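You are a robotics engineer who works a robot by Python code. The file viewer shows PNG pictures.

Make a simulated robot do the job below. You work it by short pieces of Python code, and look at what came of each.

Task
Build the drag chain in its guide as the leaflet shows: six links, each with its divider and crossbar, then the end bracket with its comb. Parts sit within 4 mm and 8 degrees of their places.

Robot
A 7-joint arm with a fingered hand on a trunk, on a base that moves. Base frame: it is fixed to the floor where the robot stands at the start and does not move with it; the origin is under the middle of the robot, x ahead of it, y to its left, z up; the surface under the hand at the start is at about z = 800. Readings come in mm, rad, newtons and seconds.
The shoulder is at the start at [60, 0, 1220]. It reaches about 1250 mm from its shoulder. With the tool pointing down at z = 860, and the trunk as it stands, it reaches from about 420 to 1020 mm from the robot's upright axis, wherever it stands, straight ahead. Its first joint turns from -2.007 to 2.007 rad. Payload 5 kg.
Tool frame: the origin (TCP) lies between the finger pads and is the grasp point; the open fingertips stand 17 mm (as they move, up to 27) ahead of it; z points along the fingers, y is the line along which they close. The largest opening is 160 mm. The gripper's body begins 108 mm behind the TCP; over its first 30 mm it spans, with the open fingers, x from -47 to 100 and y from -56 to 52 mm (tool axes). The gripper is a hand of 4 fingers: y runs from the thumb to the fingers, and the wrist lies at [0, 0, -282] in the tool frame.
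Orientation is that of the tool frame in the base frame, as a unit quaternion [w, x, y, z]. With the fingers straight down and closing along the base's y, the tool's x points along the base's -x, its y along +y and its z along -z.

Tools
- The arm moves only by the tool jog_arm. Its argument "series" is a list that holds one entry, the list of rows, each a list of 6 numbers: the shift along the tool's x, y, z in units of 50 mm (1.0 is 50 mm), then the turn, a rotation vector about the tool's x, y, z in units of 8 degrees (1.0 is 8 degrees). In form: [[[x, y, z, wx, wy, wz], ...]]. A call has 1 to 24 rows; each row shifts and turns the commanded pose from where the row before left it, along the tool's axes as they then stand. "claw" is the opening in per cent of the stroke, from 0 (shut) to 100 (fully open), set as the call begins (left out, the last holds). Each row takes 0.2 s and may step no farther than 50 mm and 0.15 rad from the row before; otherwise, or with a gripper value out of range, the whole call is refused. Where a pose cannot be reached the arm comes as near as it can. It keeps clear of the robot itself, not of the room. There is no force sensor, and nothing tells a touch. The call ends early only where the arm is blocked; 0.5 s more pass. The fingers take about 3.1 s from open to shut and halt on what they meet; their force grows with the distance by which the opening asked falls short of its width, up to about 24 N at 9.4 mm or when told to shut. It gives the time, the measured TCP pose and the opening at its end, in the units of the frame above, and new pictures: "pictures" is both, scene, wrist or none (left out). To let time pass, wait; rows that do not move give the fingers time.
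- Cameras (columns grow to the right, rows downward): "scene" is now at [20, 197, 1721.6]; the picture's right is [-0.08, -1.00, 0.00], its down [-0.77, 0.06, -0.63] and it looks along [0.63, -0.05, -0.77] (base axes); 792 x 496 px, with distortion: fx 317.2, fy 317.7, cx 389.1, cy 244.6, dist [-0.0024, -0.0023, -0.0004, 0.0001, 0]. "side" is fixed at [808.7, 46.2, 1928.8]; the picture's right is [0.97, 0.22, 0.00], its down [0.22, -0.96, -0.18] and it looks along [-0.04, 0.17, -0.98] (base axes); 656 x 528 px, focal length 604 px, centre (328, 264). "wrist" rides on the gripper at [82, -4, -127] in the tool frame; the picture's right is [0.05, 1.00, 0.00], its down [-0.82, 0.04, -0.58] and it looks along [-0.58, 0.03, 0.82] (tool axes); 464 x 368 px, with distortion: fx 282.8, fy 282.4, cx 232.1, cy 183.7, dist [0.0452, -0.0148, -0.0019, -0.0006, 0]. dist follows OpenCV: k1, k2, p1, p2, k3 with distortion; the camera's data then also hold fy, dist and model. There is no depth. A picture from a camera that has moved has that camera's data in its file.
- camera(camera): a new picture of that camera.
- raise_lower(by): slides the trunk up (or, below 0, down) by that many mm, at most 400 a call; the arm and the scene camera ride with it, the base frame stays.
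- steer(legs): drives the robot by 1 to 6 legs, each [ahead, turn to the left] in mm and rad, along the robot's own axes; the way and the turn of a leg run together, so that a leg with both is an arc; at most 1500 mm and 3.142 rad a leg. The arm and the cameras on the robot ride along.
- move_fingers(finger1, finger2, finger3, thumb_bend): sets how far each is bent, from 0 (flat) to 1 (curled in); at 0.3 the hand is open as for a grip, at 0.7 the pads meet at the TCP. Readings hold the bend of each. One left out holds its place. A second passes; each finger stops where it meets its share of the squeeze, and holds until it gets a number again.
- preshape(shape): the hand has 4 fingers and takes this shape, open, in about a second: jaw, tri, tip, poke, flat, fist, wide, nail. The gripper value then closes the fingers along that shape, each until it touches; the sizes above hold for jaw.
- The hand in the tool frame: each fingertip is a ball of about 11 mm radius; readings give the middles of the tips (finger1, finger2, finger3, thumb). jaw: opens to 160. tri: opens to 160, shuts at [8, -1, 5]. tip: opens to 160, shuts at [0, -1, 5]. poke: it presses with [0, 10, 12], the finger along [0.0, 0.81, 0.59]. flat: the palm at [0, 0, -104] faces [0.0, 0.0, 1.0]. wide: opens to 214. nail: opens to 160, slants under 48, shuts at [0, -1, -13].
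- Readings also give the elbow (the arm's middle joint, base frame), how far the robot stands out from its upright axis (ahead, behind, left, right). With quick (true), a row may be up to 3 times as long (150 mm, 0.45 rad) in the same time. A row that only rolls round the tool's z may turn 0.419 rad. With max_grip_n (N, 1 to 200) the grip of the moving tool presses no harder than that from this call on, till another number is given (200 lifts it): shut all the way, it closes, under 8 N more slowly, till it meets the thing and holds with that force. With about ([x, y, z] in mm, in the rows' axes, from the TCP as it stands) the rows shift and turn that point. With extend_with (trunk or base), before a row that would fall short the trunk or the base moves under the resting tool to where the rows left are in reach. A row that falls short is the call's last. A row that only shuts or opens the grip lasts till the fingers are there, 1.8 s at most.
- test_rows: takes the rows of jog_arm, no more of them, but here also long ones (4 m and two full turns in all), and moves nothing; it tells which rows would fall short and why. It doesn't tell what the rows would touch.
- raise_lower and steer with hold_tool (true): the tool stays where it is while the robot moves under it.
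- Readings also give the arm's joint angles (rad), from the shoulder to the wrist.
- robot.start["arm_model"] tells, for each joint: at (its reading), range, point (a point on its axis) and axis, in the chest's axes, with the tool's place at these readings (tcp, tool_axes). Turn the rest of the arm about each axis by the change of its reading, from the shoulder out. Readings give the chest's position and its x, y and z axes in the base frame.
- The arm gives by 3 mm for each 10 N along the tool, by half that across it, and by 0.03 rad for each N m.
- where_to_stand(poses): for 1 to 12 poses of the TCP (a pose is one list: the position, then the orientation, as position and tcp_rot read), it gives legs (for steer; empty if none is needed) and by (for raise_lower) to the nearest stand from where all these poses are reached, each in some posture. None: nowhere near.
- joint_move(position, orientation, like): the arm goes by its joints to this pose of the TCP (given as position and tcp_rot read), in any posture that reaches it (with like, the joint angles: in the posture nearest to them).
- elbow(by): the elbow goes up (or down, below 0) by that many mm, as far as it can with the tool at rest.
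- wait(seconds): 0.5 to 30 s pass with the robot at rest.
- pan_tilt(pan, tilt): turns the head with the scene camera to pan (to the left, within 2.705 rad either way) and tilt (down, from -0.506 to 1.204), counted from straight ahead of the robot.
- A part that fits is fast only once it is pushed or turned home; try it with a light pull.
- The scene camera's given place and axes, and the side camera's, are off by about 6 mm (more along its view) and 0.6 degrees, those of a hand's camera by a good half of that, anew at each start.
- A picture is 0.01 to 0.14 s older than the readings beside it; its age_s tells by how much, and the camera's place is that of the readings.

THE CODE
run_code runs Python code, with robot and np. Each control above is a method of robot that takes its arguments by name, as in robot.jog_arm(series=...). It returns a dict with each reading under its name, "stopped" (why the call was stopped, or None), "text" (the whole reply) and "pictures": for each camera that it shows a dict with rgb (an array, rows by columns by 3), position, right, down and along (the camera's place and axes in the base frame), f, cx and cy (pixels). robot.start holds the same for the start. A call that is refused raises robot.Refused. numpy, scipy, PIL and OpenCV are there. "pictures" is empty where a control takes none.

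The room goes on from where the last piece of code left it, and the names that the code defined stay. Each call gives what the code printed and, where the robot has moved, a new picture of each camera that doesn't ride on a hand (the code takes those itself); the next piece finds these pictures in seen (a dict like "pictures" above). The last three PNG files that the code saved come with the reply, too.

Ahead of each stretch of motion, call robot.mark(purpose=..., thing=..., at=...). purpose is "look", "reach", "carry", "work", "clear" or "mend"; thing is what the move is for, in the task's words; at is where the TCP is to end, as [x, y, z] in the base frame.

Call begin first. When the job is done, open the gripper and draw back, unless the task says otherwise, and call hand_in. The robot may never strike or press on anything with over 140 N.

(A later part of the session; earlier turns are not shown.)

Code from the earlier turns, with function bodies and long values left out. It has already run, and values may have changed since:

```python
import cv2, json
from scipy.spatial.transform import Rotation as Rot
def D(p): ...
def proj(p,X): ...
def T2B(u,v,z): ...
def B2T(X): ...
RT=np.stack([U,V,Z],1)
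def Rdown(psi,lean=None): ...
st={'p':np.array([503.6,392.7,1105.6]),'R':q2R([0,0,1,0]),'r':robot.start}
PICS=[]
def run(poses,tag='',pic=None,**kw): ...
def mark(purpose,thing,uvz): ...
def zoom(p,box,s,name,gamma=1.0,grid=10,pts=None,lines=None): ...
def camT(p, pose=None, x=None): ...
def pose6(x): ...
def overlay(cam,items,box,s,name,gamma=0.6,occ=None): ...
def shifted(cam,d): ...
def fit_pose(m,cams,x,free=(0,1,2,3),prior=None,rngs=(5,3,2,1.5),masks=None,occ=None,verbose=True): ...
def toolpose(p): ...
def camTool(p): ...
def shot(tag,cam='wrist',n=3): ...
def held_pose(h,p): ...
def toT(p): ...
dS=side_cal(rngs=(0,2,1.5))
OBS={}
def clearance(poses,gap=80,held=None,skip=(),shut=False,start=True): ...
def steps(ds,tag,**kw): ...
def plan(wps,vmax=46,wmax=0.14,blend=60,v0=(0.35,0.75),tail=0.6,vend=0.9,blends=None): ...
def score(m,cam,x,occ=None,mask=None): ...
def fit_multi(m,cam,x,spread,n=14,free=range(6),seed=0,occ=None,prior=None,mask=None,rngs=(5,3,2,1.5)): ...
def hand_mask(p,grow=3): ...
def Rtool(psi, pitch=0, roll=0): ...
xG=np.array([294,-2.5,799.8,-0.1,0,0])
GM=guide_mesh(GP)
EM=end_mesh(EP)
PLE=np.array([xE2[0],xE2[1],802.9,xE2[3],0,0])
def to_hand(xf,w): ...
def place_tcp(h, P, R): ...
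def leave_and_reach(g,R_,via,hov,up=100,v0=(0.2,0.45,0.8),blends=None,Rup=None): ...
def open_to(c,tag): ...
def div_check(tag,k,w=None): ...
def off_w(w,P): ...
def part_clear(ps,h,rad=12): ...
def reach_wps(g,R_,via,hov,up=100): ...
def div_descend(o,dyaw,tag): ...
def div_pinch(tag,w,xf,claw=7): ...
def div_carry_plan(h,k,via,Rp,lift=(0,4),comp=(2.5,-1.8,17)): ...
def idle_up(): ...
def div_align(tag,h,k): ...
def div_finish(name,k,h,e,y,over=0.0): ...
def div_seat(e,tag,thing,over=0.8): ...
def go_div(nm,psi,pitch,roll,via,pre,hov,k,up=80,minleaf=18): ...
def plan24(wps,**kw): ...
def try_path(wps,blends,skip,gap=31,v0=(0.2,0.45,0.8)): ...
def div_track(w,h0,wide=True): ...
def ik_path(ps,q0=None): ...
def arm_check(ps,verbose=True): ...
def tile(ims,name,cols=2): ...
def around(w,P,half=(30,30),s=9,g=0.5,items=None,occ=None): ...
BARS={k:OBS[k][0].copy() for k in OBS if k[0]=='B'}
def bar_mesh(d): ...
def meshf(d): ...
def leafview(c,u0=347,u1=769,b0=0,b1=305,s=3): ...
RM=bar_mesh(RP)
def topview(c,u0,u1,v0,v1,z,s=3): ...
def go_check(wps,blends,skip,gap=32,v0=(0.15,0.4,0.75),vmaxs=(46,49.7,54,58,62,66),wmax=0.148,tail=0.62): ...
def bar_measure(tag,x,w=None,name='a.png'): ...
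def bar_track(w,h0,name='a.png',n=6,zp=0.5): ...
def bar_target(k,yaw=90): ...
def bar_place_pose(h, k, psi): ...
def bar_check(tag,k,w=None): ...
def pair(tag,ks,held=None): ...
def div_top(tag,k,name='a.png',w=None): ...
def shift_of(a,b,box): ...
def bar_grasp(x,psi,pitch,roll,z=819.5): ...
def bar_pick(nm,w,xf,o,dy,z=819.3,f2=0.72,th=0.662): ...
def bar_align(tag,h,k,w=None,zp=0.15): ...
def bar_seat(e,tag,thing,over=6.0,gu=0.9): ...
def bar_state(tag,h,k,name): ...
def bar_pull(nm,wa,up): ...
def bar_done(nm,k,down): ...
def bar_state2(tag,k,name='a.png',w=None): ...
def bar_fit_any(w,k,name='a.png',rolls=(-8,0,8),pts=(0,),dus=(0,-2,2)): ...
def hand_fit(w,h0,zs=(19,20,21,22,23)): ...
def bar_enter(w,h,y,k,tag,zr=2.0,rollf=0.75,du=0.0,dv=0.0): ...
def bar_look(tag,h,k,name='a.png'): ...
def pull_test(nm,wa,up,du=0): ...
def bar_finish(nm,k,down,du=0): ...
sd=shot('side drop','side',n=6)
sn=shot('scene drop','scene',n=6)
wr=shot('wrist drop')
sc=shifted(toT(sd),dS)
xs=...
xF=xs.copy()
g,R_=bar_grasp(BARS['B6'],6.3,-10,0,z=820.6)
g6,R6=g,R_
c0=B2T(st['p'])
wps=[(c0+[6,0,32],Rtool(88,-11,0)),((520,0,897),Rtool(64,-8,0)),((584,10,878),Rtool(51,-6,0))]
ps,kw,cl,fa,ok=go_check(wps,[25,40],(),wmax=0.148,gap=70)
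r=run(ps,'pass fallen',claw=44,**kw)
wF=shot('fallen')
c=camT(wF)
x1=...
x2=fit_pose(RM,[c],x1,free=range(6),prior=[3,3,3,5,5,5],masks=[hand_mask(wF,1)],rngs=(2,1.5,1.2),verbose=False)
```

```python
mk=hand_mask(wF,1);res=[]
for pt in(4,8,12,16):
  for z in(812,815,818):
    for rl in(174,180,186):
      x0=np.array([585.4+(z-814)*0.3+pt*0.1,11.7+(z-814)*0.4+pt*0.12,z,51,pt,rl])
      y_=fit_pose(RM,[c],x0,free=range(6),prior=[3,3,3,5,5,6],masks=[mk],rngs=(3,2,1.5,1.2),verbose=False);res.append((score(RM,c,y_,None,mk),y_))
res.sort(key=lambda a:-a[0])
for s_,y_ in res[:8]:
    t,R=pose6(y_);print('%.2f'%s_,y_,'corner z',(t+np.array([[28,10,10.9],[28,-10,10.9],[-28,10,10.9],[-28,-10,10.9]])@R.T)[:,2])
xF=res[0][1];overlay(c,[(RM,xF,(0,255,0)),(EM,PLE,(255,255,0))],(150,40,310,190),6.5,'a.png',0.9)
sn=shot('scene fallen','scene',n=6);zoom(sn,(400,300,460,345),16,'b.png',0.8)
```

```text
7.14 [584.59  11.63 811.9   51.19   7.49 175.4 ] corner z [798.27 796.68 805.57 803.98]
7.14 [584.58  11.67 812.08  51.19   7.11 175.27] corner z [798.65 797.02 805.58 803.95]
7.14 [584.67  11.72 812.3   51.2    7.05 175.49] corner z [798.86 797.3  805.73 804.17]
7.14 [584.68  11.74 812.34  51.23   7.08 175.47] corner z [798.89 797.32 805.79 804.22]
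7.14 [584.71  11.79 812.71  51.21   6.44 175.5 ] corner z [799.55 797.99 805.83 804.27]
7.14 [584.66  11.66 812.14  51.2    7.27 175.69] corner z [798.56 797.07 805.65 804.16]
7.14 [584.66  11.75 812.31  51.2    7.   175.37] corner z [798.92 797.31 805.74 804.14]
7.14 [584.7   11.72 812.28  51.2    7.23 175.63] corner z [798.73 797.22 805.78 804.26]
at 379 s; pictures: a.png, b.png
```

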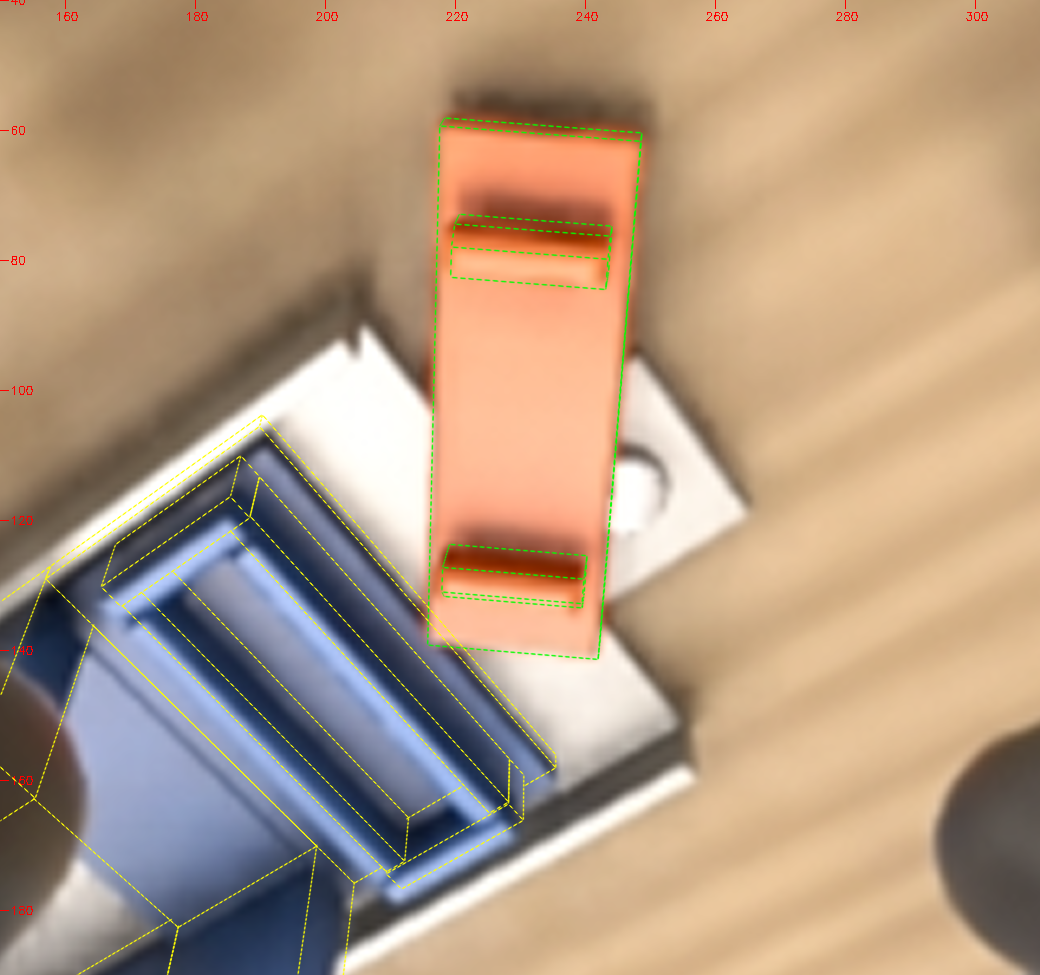

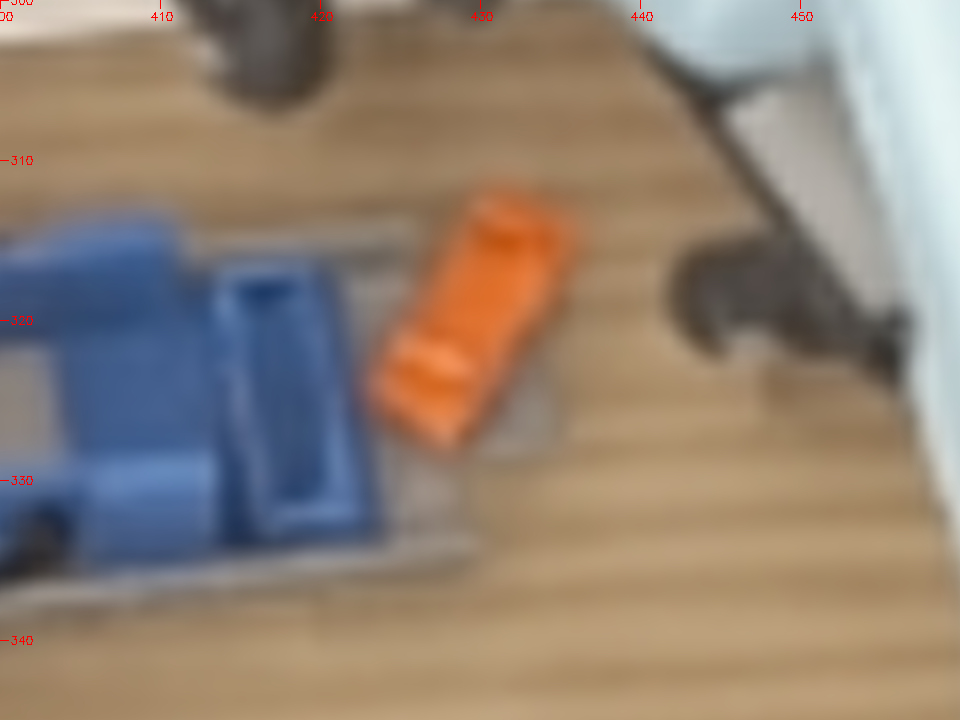

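```python
c0=B2T(st['p'])
wps=[((760,40,885),Rtool(20,-8,0)),(g6+[6,-4,52],R6),(g6+[0.8,-0.6,16],R6)]
ps,kw,cl,fa,ok=go_check(wps,[70,25],('B6',),wmax=0.148,gap=70)
print(clearance(ps[-1:]+[(T2B(*g6),R6)],gap=70,skip=('B6',),start=False))
assert ok and fa>20 and cl['leaflet'][0]>18
r=run(ps,'B6 hover',**kw)
w,xf,o,dy,d=bar_measure('B6 hover',BARS['B6'])
```

```text
12 vmax 46 {'leaflet': (1.8, 7, [0.0, -48.0, 4.0]), 'table': (19.7, 12, [0.0, -48.0, 4.0]), 'chain': (24.4, 0, [0.0, -48.0, 4.0])}
forearm (107.7, 11) end q [-0.07  0.94 -0.65  2.03  1.11  0.75  1.61] margin [1.51 0.97 1.88 0.15 1.75 1.23 1.37] min|j6| 0.41 max step [0.07 0.07 0.05 0.1  0.02 0.08 0.1 ] elbow [ 611.   37. 1489.]
every row is in reach
{'leaflet': (42.7, 1, [0.0, 0.0, -150.0]), 'table': (3.7, 1, [0.0, -48.0, 4.0]), 'forearm': (100.6, 1, None)}
Traceback (most recent call last):
  File "code215", line 5, in <module>
    assert ok and fa>20 and cl['leaflet'][0]>18
           ^^^^^^^^^^^^^^^^^^^^^^^^^^^^^^^^^^^^
AssertionError
at 379 s; pictures: scene, side
```

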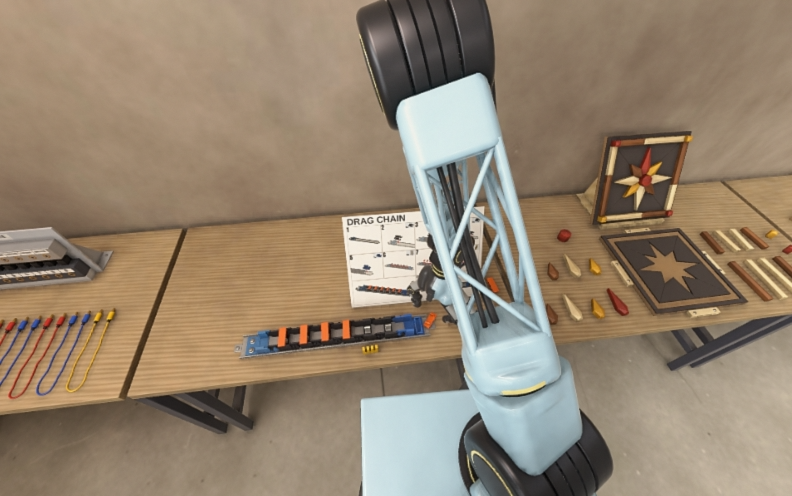

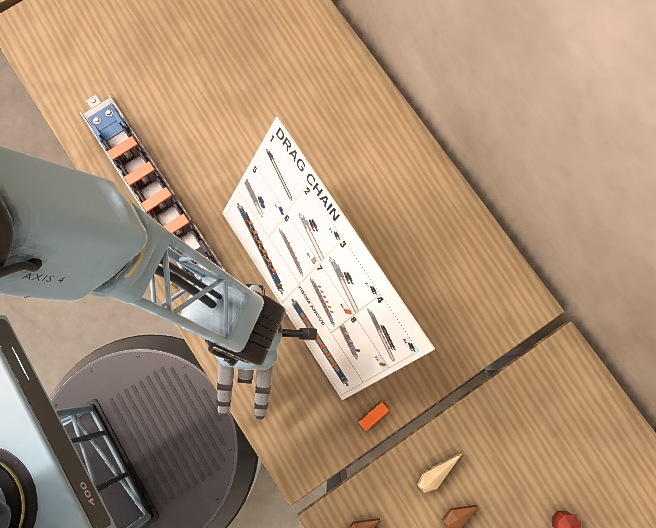

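```python
wps=[((818,8,880),Rtool(14,-9,0)),(g6+[10,-6,50],R6),(g6+[0.8,-0.6,16],R6)]
ps,kw,cl,fa,ok=go_check(wps,[65,25],('B6',),wmax=0.148,gap=70)
assert ok and fa>20 and cl['leaflet'][0]>18
r=run(ps,'B6 hover',**kw)
w,xf,o,dy,d=bar_measure('B6 hover',BARS['B6']);zoom(w,(110,60,350,250),4.4,'b.png',0.7)
```

```text
13 vmax 46 {'leaflet': (37.3, 8, [0.0, -48.0, 4.0]), 'table': (19.7, 13, [0.0, -48.0, 4.0]), 'chain': (24.4, 0, [0.0, -48.0, 4.0])}
forearm (107.7, 12) end q [-0.07  0.93 -0.65  2.03  1.1   0.75  1.61] margin [1.51 0.97 1.88 0.15 1.76 1.23 1.38] min|j6| 0.41 max step [0.08 0.06 0.04 0.1  0.02 0.07 0.12] elbow [ 613.   36. 1489.]
every row is in reach
[B6 hover] t=382.1 at [822.24 112.52 835.7 ] err [-0.19  0.98 -0.9 ] ang [-0.12  0.11  0.05] gap 69.4 stopped None
best [820.18 110.2  799.8   95.97   0.     0.  ] score 7.08
with z [818.98 109.71 798.11] offset [ -0.95  -0.81 -18.68] tool [-1.01  0.7   0.18] dyaw -0.3 arm [-0.49 -0.03 -0.78]
at 382 s; pictures: scene, side, a.png, b.png
```

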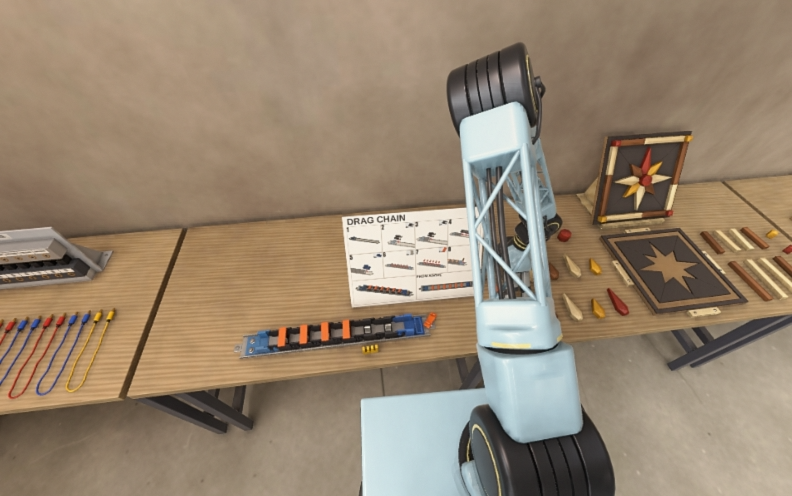

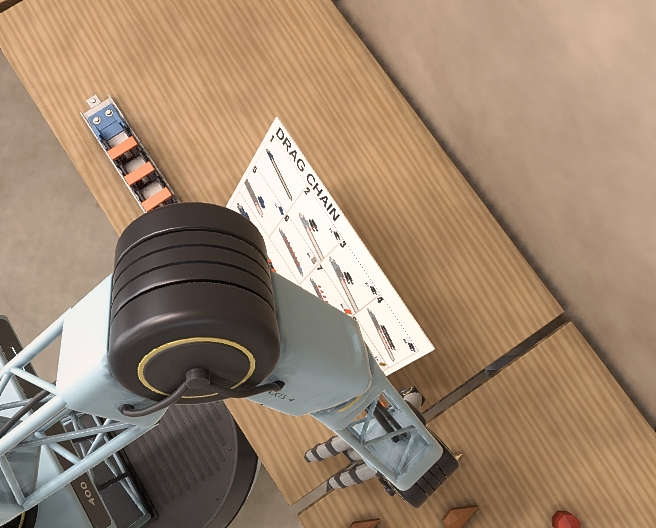

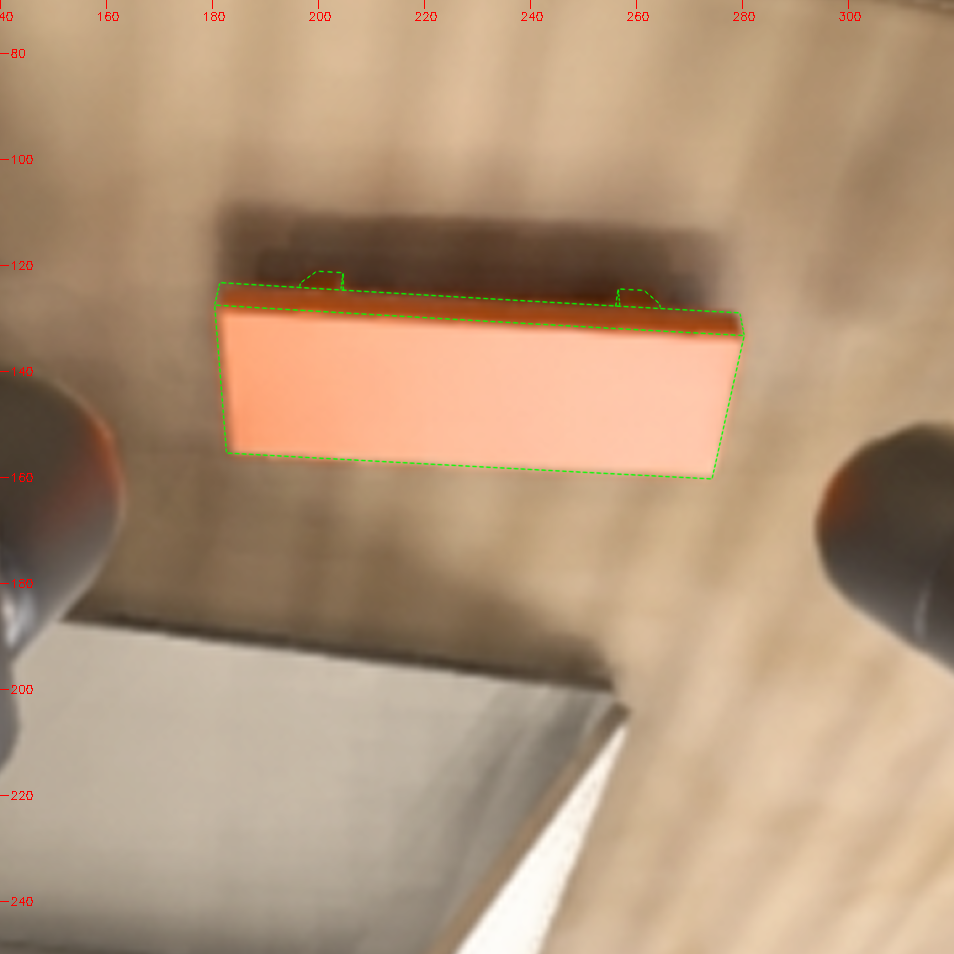

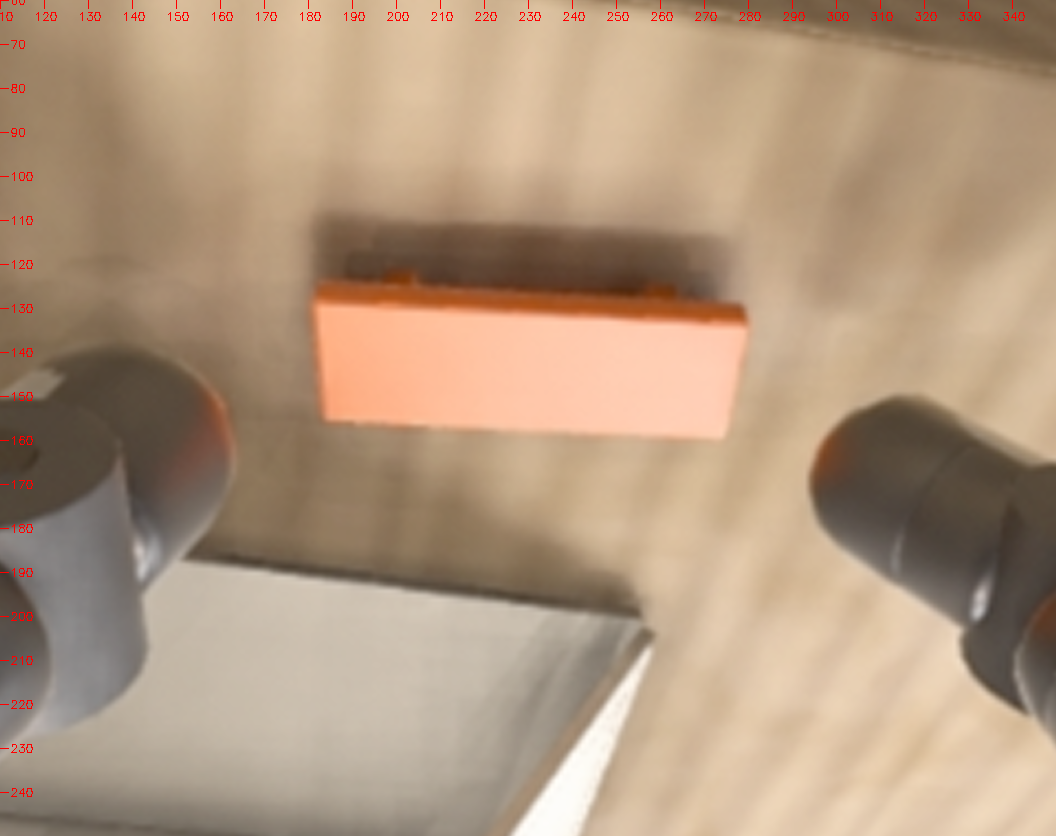

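```python
def descend_to(w,t1,R1,tag,fr=((0.2,0.45),(0.5,0.8),(0.77,0.93),(0.92,0.98),(0.98,1),(1,1)),**kw):
    t0,R0=toolpose(w);dp=np.array(t1)-B2T(t0);dR=Rot.from_matrix(R1@R0.T).as_rotvec();print('move',dp,np.degrees(RT.T@dR))
    p0=st['p'].copy();Rc_=st['R'].copy()
    return run([(p0+RT@np.array([dp[0]*fl,dp[1]*fl,dp[2]*fz]),Rot.from_rotvec(dR*fl).as_matrix()@Rc_) for fz,fl in fr],tag,**kw)
xg=xf.copy();xg[0]-=0.4;g,R_=bar_grasp(xg,xf[3]-90,-6,1.2,z=820.0)
r=descend_to(w,g,R_,'B6 down');print(r['fingertips'])
w,xf,o,dy,d=bar_measure('B6 down',xf,name='b.png');zt=B2T(toolpose(w)[0])[2];print('z',zt)
if zt<821.5 and abs(d[1])<3 and abs(d[0])<2.5:
    r=run([(st['p'].copy(),st['R'])],'B6 grip',claw=0,max_grip_n=9);print(r['bend'],r['fingertips'])
    w=shot('B6 grip');h=bar_track(w,to_hand(xf,w),zp=2)
```

```text
move [ -1.7   -0.75 -15.82] [-0.66 -4.14 -0.17]
[B6 down] t=383.5 at [822.15 109.7  822.1 ] err [ 1.42 -1.09  1.32] ang [ 0.06 -0.26 -0.09] gap 69.4 stopped None
[[29.8, 125.2, -14.5], [-0.2, 45.9, 5.7], [-29.7, 125.0, -14.6], [0.2, -47.5, 4.3]]
best [819.78 109.81 799.8   96.23   0.     0.  ] score 7.26
with z [819.77 109.82 799.78] offset [-1.29  0.87 -3.86] tool [-1.19 -1.    0.1 ] dyaw 0.3 arm [ 0.79 -1.3   1.07]
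z 821.8502105886017
at 384 s; pictures: scene, side, b.png
```

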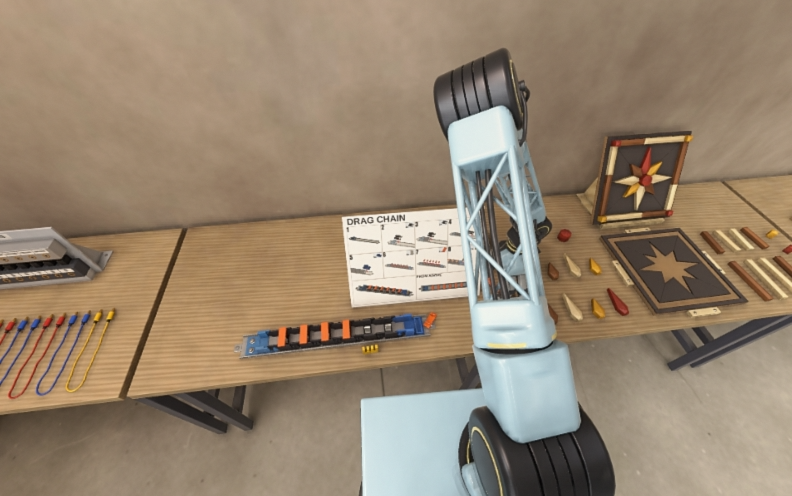

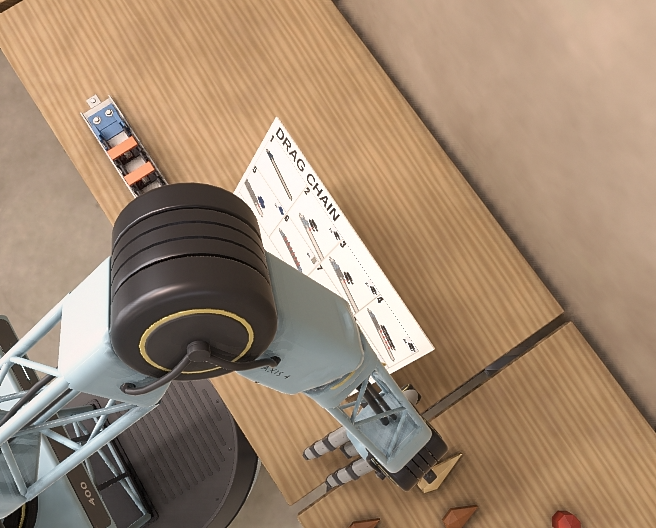

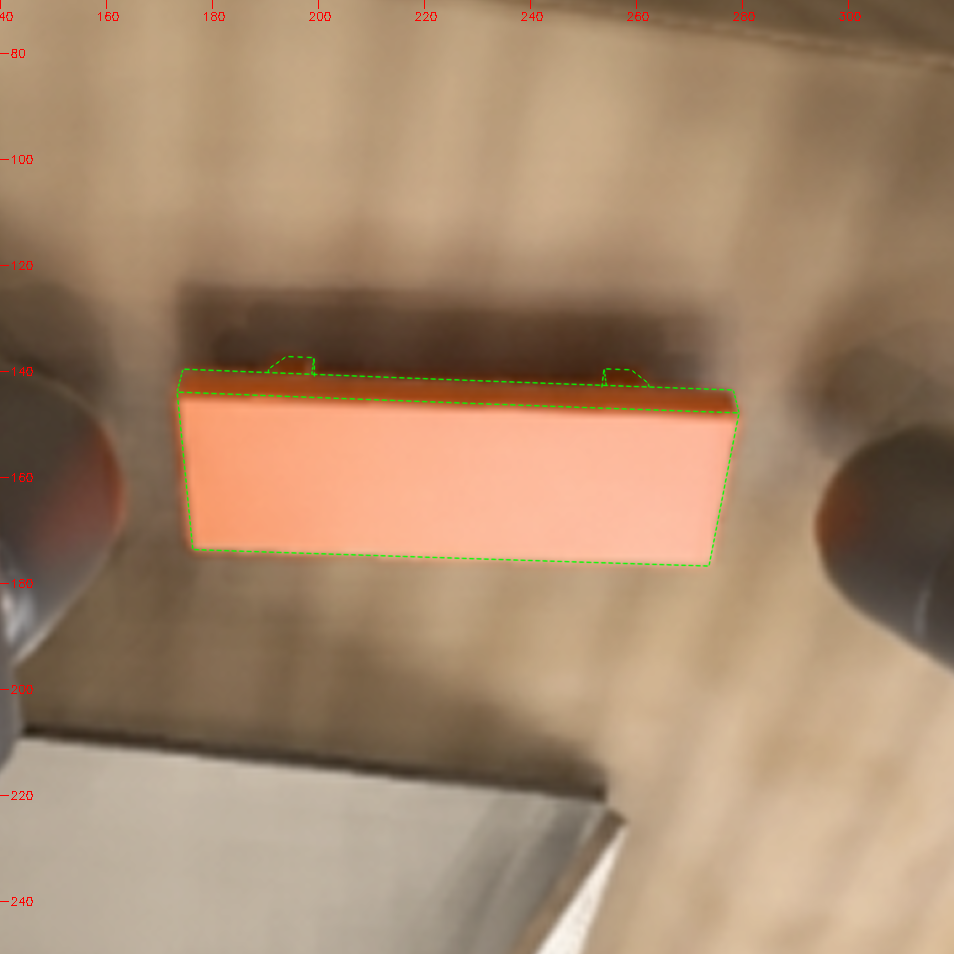

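```python
r=steps([(-0.8,0.6,-1.5),(-1.0,0.8,-2.0)],'B6 trim')
w=shot('B6 trim');zt=B2T(toolpose(w)[0])[2];print('z',zt)
assert zt<820.9
r=run([(st['p'].copy(),st['R'])],'B6 grip',claw=0,max_grip_n=9);print(r['bend'],r['fingertips'])
w=shot('B6 grip');h=bar_track(w,to_hand(xf,w),zp=2);zoom(w,(0,0,464,368),2.3,'b.png',0.7)
```

```text
[B6 trim] t=384.3 at [820.08 111.18 820.  ] err [ 0.35 -0.41  1.22] ang [ 0.08 -0.01  0.05] gap 69.6 stopped None
z 819.2393922693096
[B6 grip] t=386.1 at [819.9  112.24 819.6 ] err [0.17 0.66 0.82] ang [ 0.07 -0.01 -0.21] gap 50.3 stopped None
[0.13, 0.58, 0.12, 0.57] [[29.4, 111.6, -5.7], [0.1, 34.0, 5.4], [-29.1, 111.9, -4.4], [-0.5, -39.2, 4.7]]
best [  5.08   0.95  14.01 -90.05   1.98 168.91] score 7.24
top centre in tool [2.98 1.32 3.32] world [823.51 110.84 805.06  95.83  -0.89  -5.19]
at 386 s; pictures: scene, side, a.png, b.png
```

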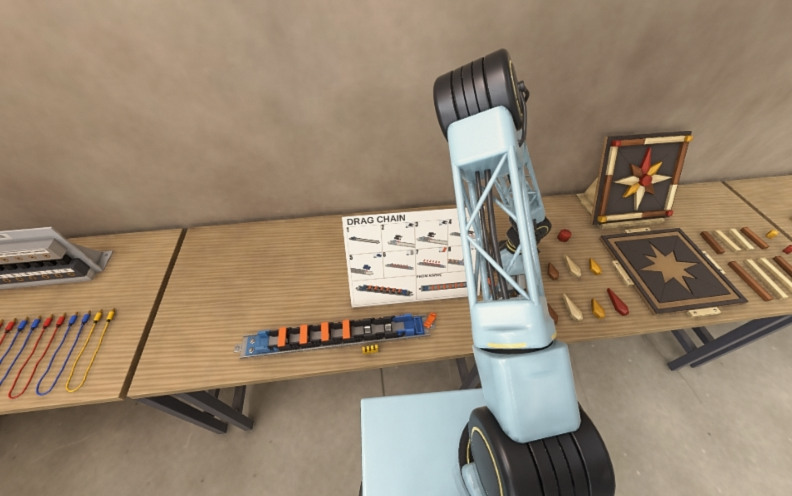

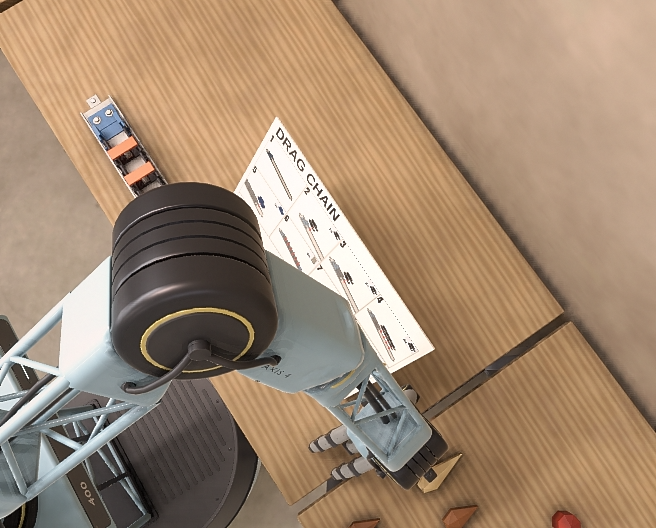

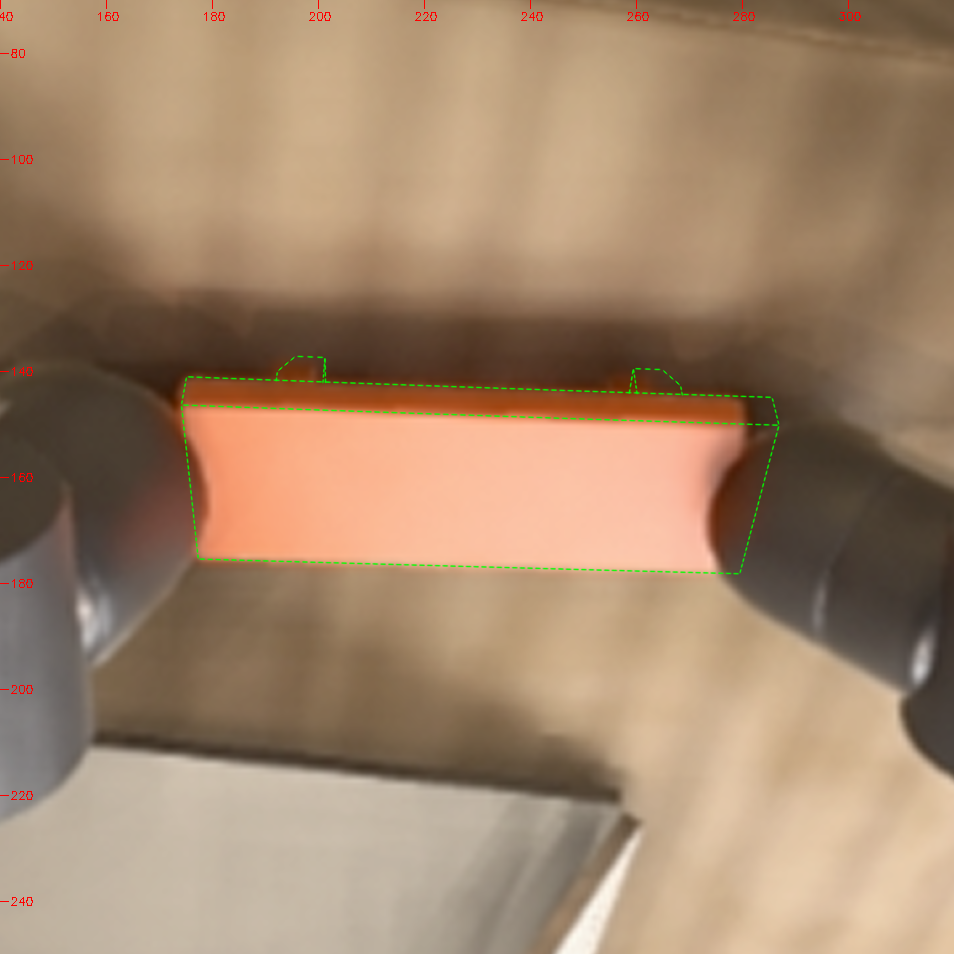

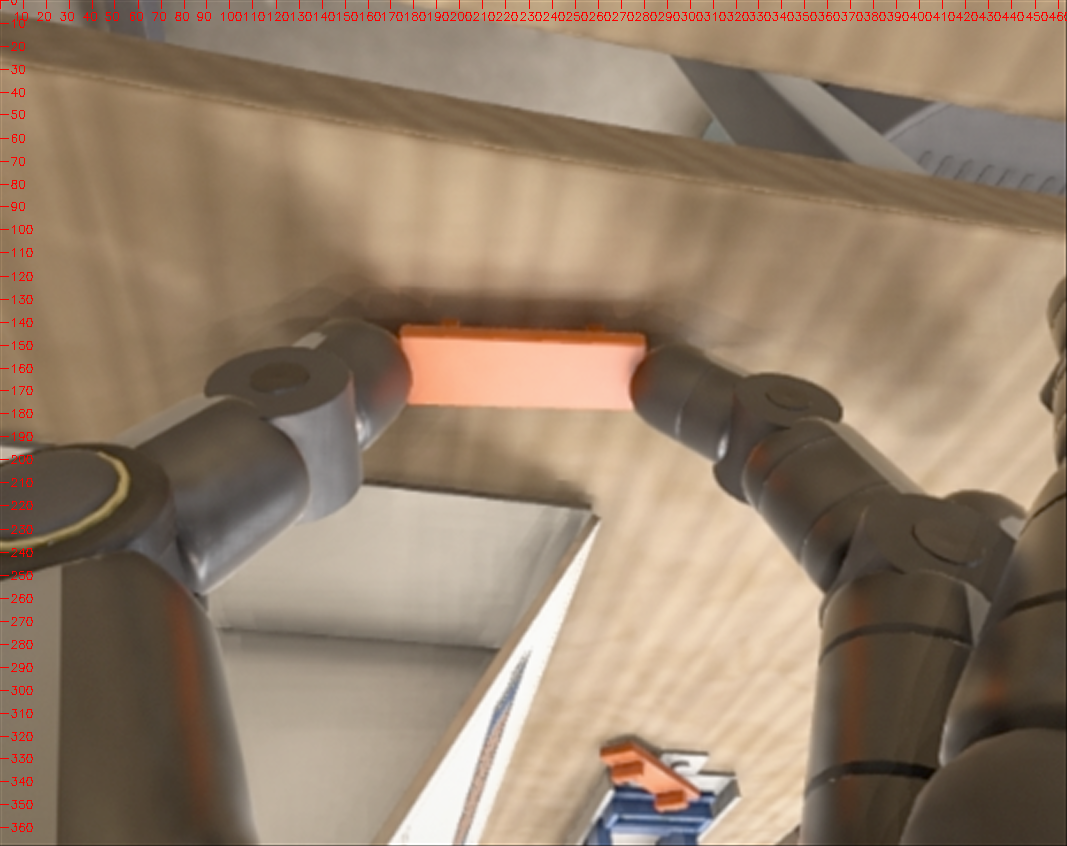

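```python
def ends_mask(w,m=2.0):
    c=camTool(w);ft=np.array(w['r']['fingertips']);M=np.ones(w['rgb'].shape[:2],np.uint8)
    for i,r_,off in((1,10.3,(0,1.0,0)),(3,11.5,(0,0.3,0))):
        p=ft[i]+off;q=proj(c,p[None])[0];d=np.linalg.norm(p-c['position']);cv2.circle(M,(int(round(q[0])),int(round(q[1]))),int(round(283*r_/d+m)),0,-1)
    return M>0
def len_track(w,h0,name='a.png',zp=2,n=4):
    c=camTool(w);mk=ends_mask(w)
    h=fit_multi(RM,c,h0,[0.7,0.8,0.5,1.0,0.5,2],n=n,prior=[3,3,zp,4,2,5],mask=mk,rngs=(3,2,1.5,1.2))
    t,R=pose6(h);print('top centre in tool',t+R@[0,0,10.9],'world',held_pose(h,w))
    c2=dict(c);c2['rgb']=(c['rgb']*np.where(mk,1,0.75)[...,None]).astype(np.uint8);overlay(c2,[(RM,h,(0,255,0))],(140,100,320,220),5.8,name,0.7);return h
h=len_track(w,to_hand(xf,w));h6=h.copy();w6g=w
k=5;tp_,Rp=bar_place_pose(h,k,0);print(tp_,np.degrees(Rot.from_matrix(Rdown(0).T@Rp).as_rotvec()))
c0=B2T(st['p']);OBS.pop('B6',None)
wps=[(c0+[4,-2,40],st['R']),((818,0,888),Rtool(4,-6,1)),(tp_+[28,0,45],Rp),(tp_+[0.5,-0.5,13],Rp)]
ps,kw,cl,fa,ok=go_check(wps,[22,65,30],('chain',),wmax=0.148,gap=54);pc=part_clear(ps,h,30);print('part',pc)
X=np.array([B2T(p+R@h[:3]) for p,R in ps]);print(X)
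```

```text
best [ -0.34   0.2   19.25 -98.77   0.85 177.59] score 3.60
top centre in tool [-0.77  0.43  8.36] world [817.54 110.88 800.39 104.62  -0.66   3.58]
[390.88  -1.77 851.41] [-1.03 -2.34  8.75]
18 vmax 46 {'leaflet': (32.3, 0, [0.0, 0.0, -150.0]), 'table': (1.0, 0, [0.0, -40.0, 4.0])}
forearm (89.3, 0) end q [-0.98  0.71 -0.53  2.38  1.28  0.39  2.56] margin [0.97 0.94 1.86 0.08 1.58 1.32 0.42] min|j6| 0.39 max step [0.11 0.06 0.03 0.1  0.05 0.05 0.18] elbow [ 326. -160. 1573.]
every row is in reach
part 20.96287779522698
[[818.12 110.44 806.22]
 [819.83 109.16 823.64]
 [820.33  87.18 845.44]
 [817.6   44.9  856.74]
 [795.76   9.73 866.53]
 [754.04  -0.88 870.17]
 [710.27  -1.07 871.09]
 [666.5   -1.23 872.  ]
 [622.73  -1.4  872.92]
 [578.96  -1.56 873.83]
 [535.19  -1.73 874.74]
 [491.42  -1.9  875.66]
 [447.66  -2.08 876.57]
 [406.89  -2.41 863.39]
 [396.11  -2.59 852.08]
 [392.23  -2.66 847.57]
 [390.76  -2.69 845.85]
 [390.2   -2.7  845.2 ]]
at 386 s; pictures: scene, side, a.png
```

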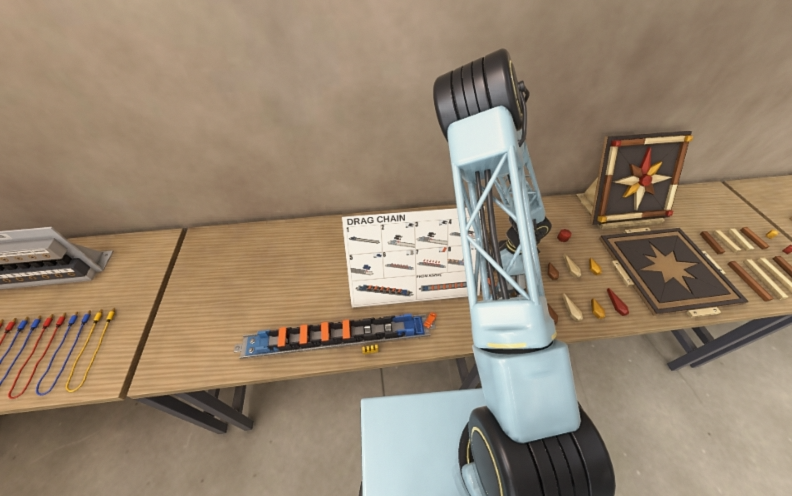

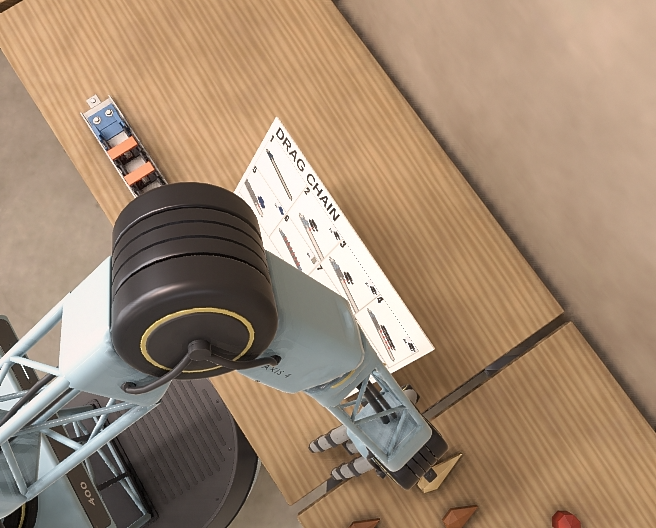

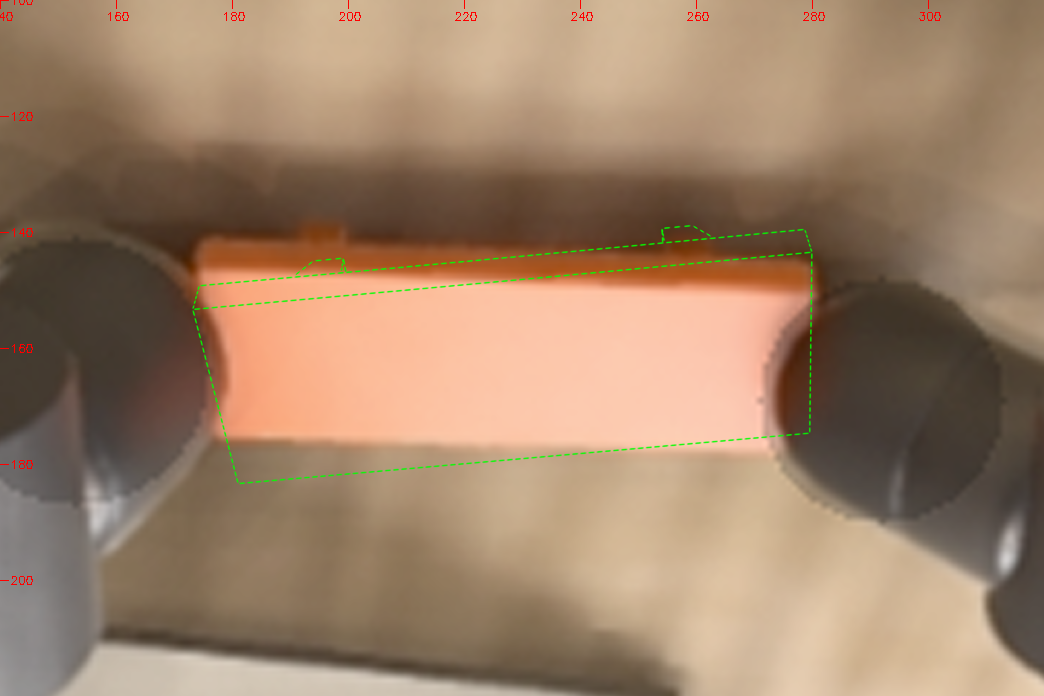

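```python
def ends_mask(w,m=1.5):
    c=camTool(w);ft=np.array(w['r']['fingertips']);M=np.zeros(w['rgb'].shape[:2],np.uint8)
    for i,r_,off in((1,10.0,(0,1.0,0)),(3,11.5,(0,1.6,0))):
        p=ft[i]+off;q=proj(c,p[None])[0];d=np.linalg.norm(p-c['position']);cv2.circle(M,(int(round(q[0])),int(round(q[1]))),int(round(283*r_/d+m)),1,-1)
    return M>0
def len_track(w,h0,name='a.png',zp=2,n=4):
    c=camTool(w);mk=ends_mask(w)
    h=fit_multi(RM,c,h0,[0.7,0.8,0.5,1.0,0.5,2],n=n,prior=[3,3,zp,4,2,5],mask=mk,rngs=(3,2,1.5,1.2))
    t,R=pose6(h);print('top centre in tool',t+R@[0,0,10.9],'world',held_pose(h,w))
    overlay(c,[(RM,h,(0,255,0))],(140,100,320,220),5.8,name,0.7);return h
print(to_hand(xf,w))
h=len_track(w,to_hand(xf,w));h6=h.copy();w6g=w
```

```text
[  1.83   1.48  19.64 -90.36   1.06 174.1 ]
best [  4.68   2.07  14.64 -89.41   3.08 169.24] score 7.14
top centre in tool [2.65 2.62 3.95] world [823.17 109.67 804.49  95.09  -1.92  -4.87]
at 386 s; pictures: a.png
```

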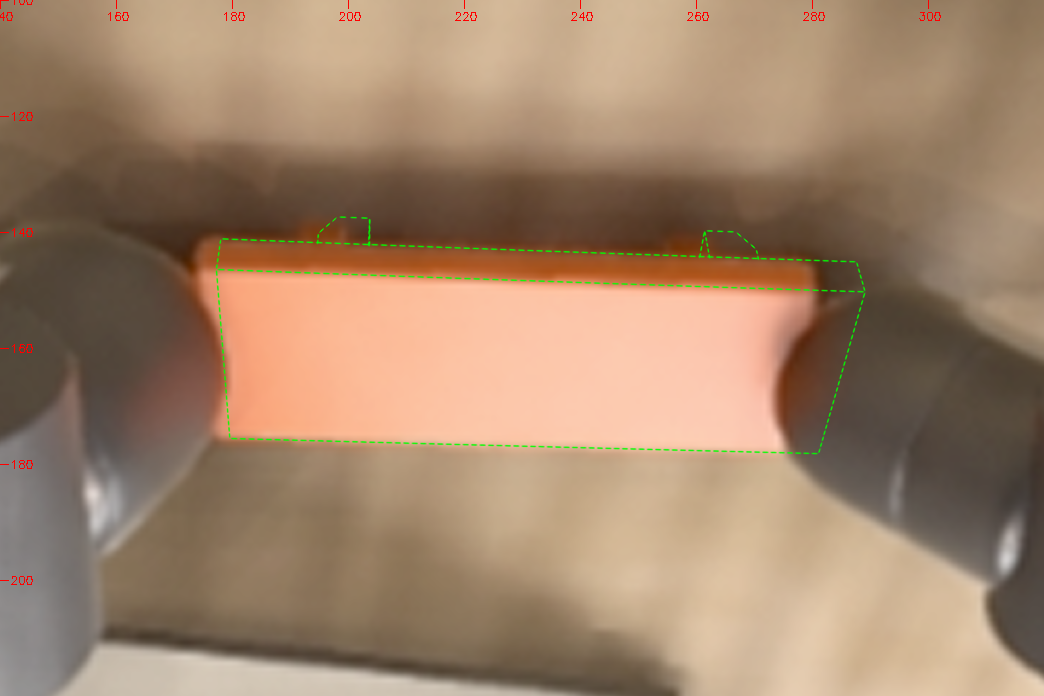

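```python
from scipy.optimize import least_squares
from scipy.ndimage import map_coordinates
def chroma(w):
    I=w['rgb'].astype(float);return (I[...,0]-I[...,2])/(I.sum(-1)+20)*3+ (I[...,0]-I[...,1])/(I.sum(-1)+20)*3
def edge1(img,p,d,rng,sign=0):
    s=np.arange(-rng,rng+0.01,0.1);P=p[None]+s[:,None]*d[None];v=map_coordinates(img,[P[:,1],P[:,0]],order=3,prefilter=False);g=np.gradient(v)
    g=np.abs(g) if sign==0 else g*sign;return p+s[g.argmax()]*d
def len_fit(w,h0,name='a.png',show_=True,it=3):
    c=camTool(w);h=np.array(h0,float);I=w['rgb'].astype(float);Rr=(I[...,0]-0.55*I[...,1]-0.45*I[...,2]);G=I.mean(-1)
    sy=1 if (pose6(h)[1]@[0,1,0])[0]>0 else -1
    def P(h,X): t,R=pose6(h);return proj(c,t+np.array(X,float)@R.T)
    for i in range(it):
        obs=[];rg=(4,2,1.5)[min(i,2)]
        for x in(-21,-12,-5,5,12,21):
            for X,img,sg in(((x,10*sy,6.7),Rr,1),((x,10*sy,10.9),G,1),((x,-10*sy,10.9),Rr,-1)):
                if X[2]==6.7 and abs(x)>14: continue
                q=P(h,[X])[0];e=edge1(img,q,np.array([0,1.]),rg,sg);obs.append((X,1,e[1],1))
        for x in(-28,28):
            for X in((x,10*sy,8.8),(x,9*sy,10.9)):
                q=P(h,[X])[0];sg=1 if q[0]<232 else -1;e=edge1(Rr,q,np.array([1.,0]),rg+1,sg);obs.append((X,0,e[0],2))
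        def res(x): return np.r_[[(P(x,[X])[0][a]-v)*wt/0.3 for X,a,v,wt in obs],(x-h0)/np.array([5,5,4,5,3,4])]
        h=least_squares(res,h,loss='soft_l1').x
    t,R=pose6(h);print('h',h,'top centre',t+R@[0,0,10.9],'world',held_pose(h,w),'rms %.2f'%np.sqrt(np.mean((res(h)[:-6]*0.3)**2)))
    if show_: overlay(c,[(RM,h,(0,255,0))],(140,100,320,220),5.8,name,0.7)
    return h
h=len_fit(w,to_hand(xf,w));h6=h.copy()
_=len_fit(PICS[-3],to_hand(xf,PICS[-3]),show_=False);print(PICS[-3]['tag'],xf)
```

```text
h [  0.75  -0.43  19.92 -90.51   0.7  172.9 ] top centre [-0.59 -0.29  9.1 ] world [818.49 111.6  799.6   96.42   0.35  -1.2 ] rms 0.25
h [  1.32  -1.03  20.74 -90.16   1.33 172.19] top centre [-0.16 -0.77  9.94] world [820.69 110.04 801.07  95.99  -0.26  -2.02] rms 0.20
B6 down [819.78 109.81 799.8   96.23   0.     0.  ]
at 386 s; pictures: a.png
```

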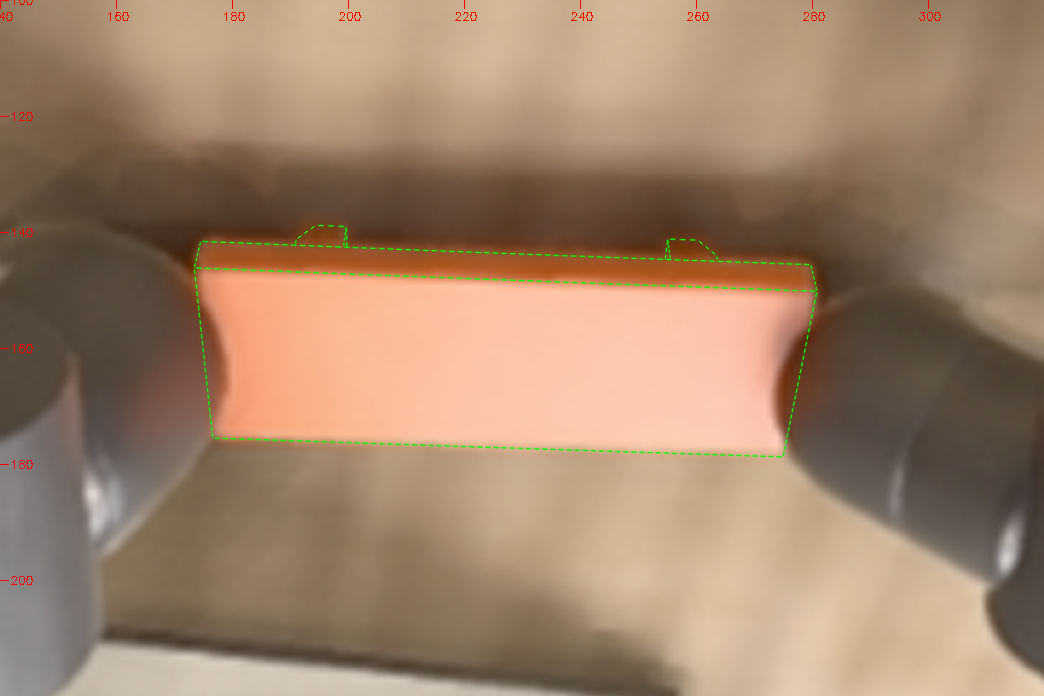

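```python
k=5;hp=h.copy();hp[5]=173.6;tp_,Rp=bar_place_pose(hp,k,0);print(tp_,np.degrees(Rot.from_matrix(Rdown(0).T@Rp).as_rotvec()))
c0=B2T(st['p'])
wps=[(c0+[4,-2,40],st['R']),((818,8,886),Rtool(4,-6,3)),((600,12,884),Rtool(2,-6,4)),(tp_+[28,0,38],Rp),(tp_+[0.5,-0.5,13],Rp)]
ps,kw,cl,fa,ok=go_check(wps,[22,60,80,28],('chain',),wmax=0.148,gap=54);pc=part_clear(ps,h,30);print('part',pc)
assert ok and fa>20 and pc>10 and cl['leaflet'][0]>20
mark('carry','crossbar of link 5',tp_)
ps1=plan([(c0+[3,-2,20],st['R'])],v0=(0.15,0.3),tail=0.6,vend=2)
r=run(ps1,'B6 lift');print(r['fingertips']);g1=r['finger_gap']
w=shot('B6 lift',n=2);h=len_fit(w,h,'b.png')
if g1>48.5 and h[2]<22:
    wps[0]=(c0+[4,-4,45],st['R'])
    ps,kw,cl,fa,ok=go_check(wps,[22,60,80,28],('chain',),wmax=0.148,gap=54);assert ok and cl['leaflet'][0]>20
    r=run(ps,'B6 carry',**kw);print(r['fingertips']);w=shot('B6 over 5');h=len_fit(w,h)
```

```text
[391.17  -2.39 852.08] [-0.72 -6.4   0.47]
18 vmax 46 {'leaflet': (32.3, 0, [0.0, 0.0, -150.0]), 'table': (1.0, 0, [0.0, -40.0, 4.0])}
forearm (89.3, 0) end q [-0.88  0.68 -0.45  2.4   1.41  0.39  2.25] margin [1.08 0.95 1.84 0.12 1.45 1.31 0.74] min|j6| 0.39 max step [0.08 0.05 0.04 0.09 0.05 0.04 0.09] elbow [ 355. -140. 1581.]
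every row is in reach
part 21.871049145067758
[B6 lift] t=387.3 at [823.13 109.24 838.2 ] err [ 0.4  -0.34 -0.58] ang [ 0.12 -0.11 -0.1 ] gap 50.1 stopped None
[[29.8, 94.8, 5.6], [0.1, 34.0, 5.4], [-30.0, 96.0, 5.0], [-0.5, -39.2, 4.7]]
h [  0.72  -1.1   20.45 -88.     5.41 172.43] top centre [-0.75 -0.13  9.69] world [821.92 109.51 817.45  93.46  -4.1   -1.7 ] rms 0.22
17 vmax 46 {'leaflet': (35.5, 3, [0.0, -64.0, -58.0]), 'table': (21.0, 0, [0.0, -40.0, 4.0])}
forearm (100.8, 0) end q [-0.88  0.68 -0.45  2.4   1.41  0.39  2.25] margin [1.08 0.95 1.84 0.12 1.46 1.31 0.74] min|j6| 0.39 max step [0.09 0.05 0.04 0.1  0.05 0.04 0.09] elbow [ 356. -139. 1581.]
every row is in reach
[B6 carry] t=390.9 at [392.32  -3.25 864.9 ] err [ 0.65 -0.36 -0.18] ang [-0.13 -0.2  -0.04] gap 49.3 stopped None
[[29.8, 94.8, 5.6], [0.1, 34.0, 5.4], [-30.0, 96.0, 5.0], [-0.5, -39.2, 4.7]]
h [  0.56  -0.97  20.88 -89.17   3.27 172.84] top centre [-0.81 -0.37 10.08] world [390.73  -3.19 843.71  88.29  -2.27  -0.95] rms 0.30
at 391 s; pictures: scene, side, b.png, a.png
```

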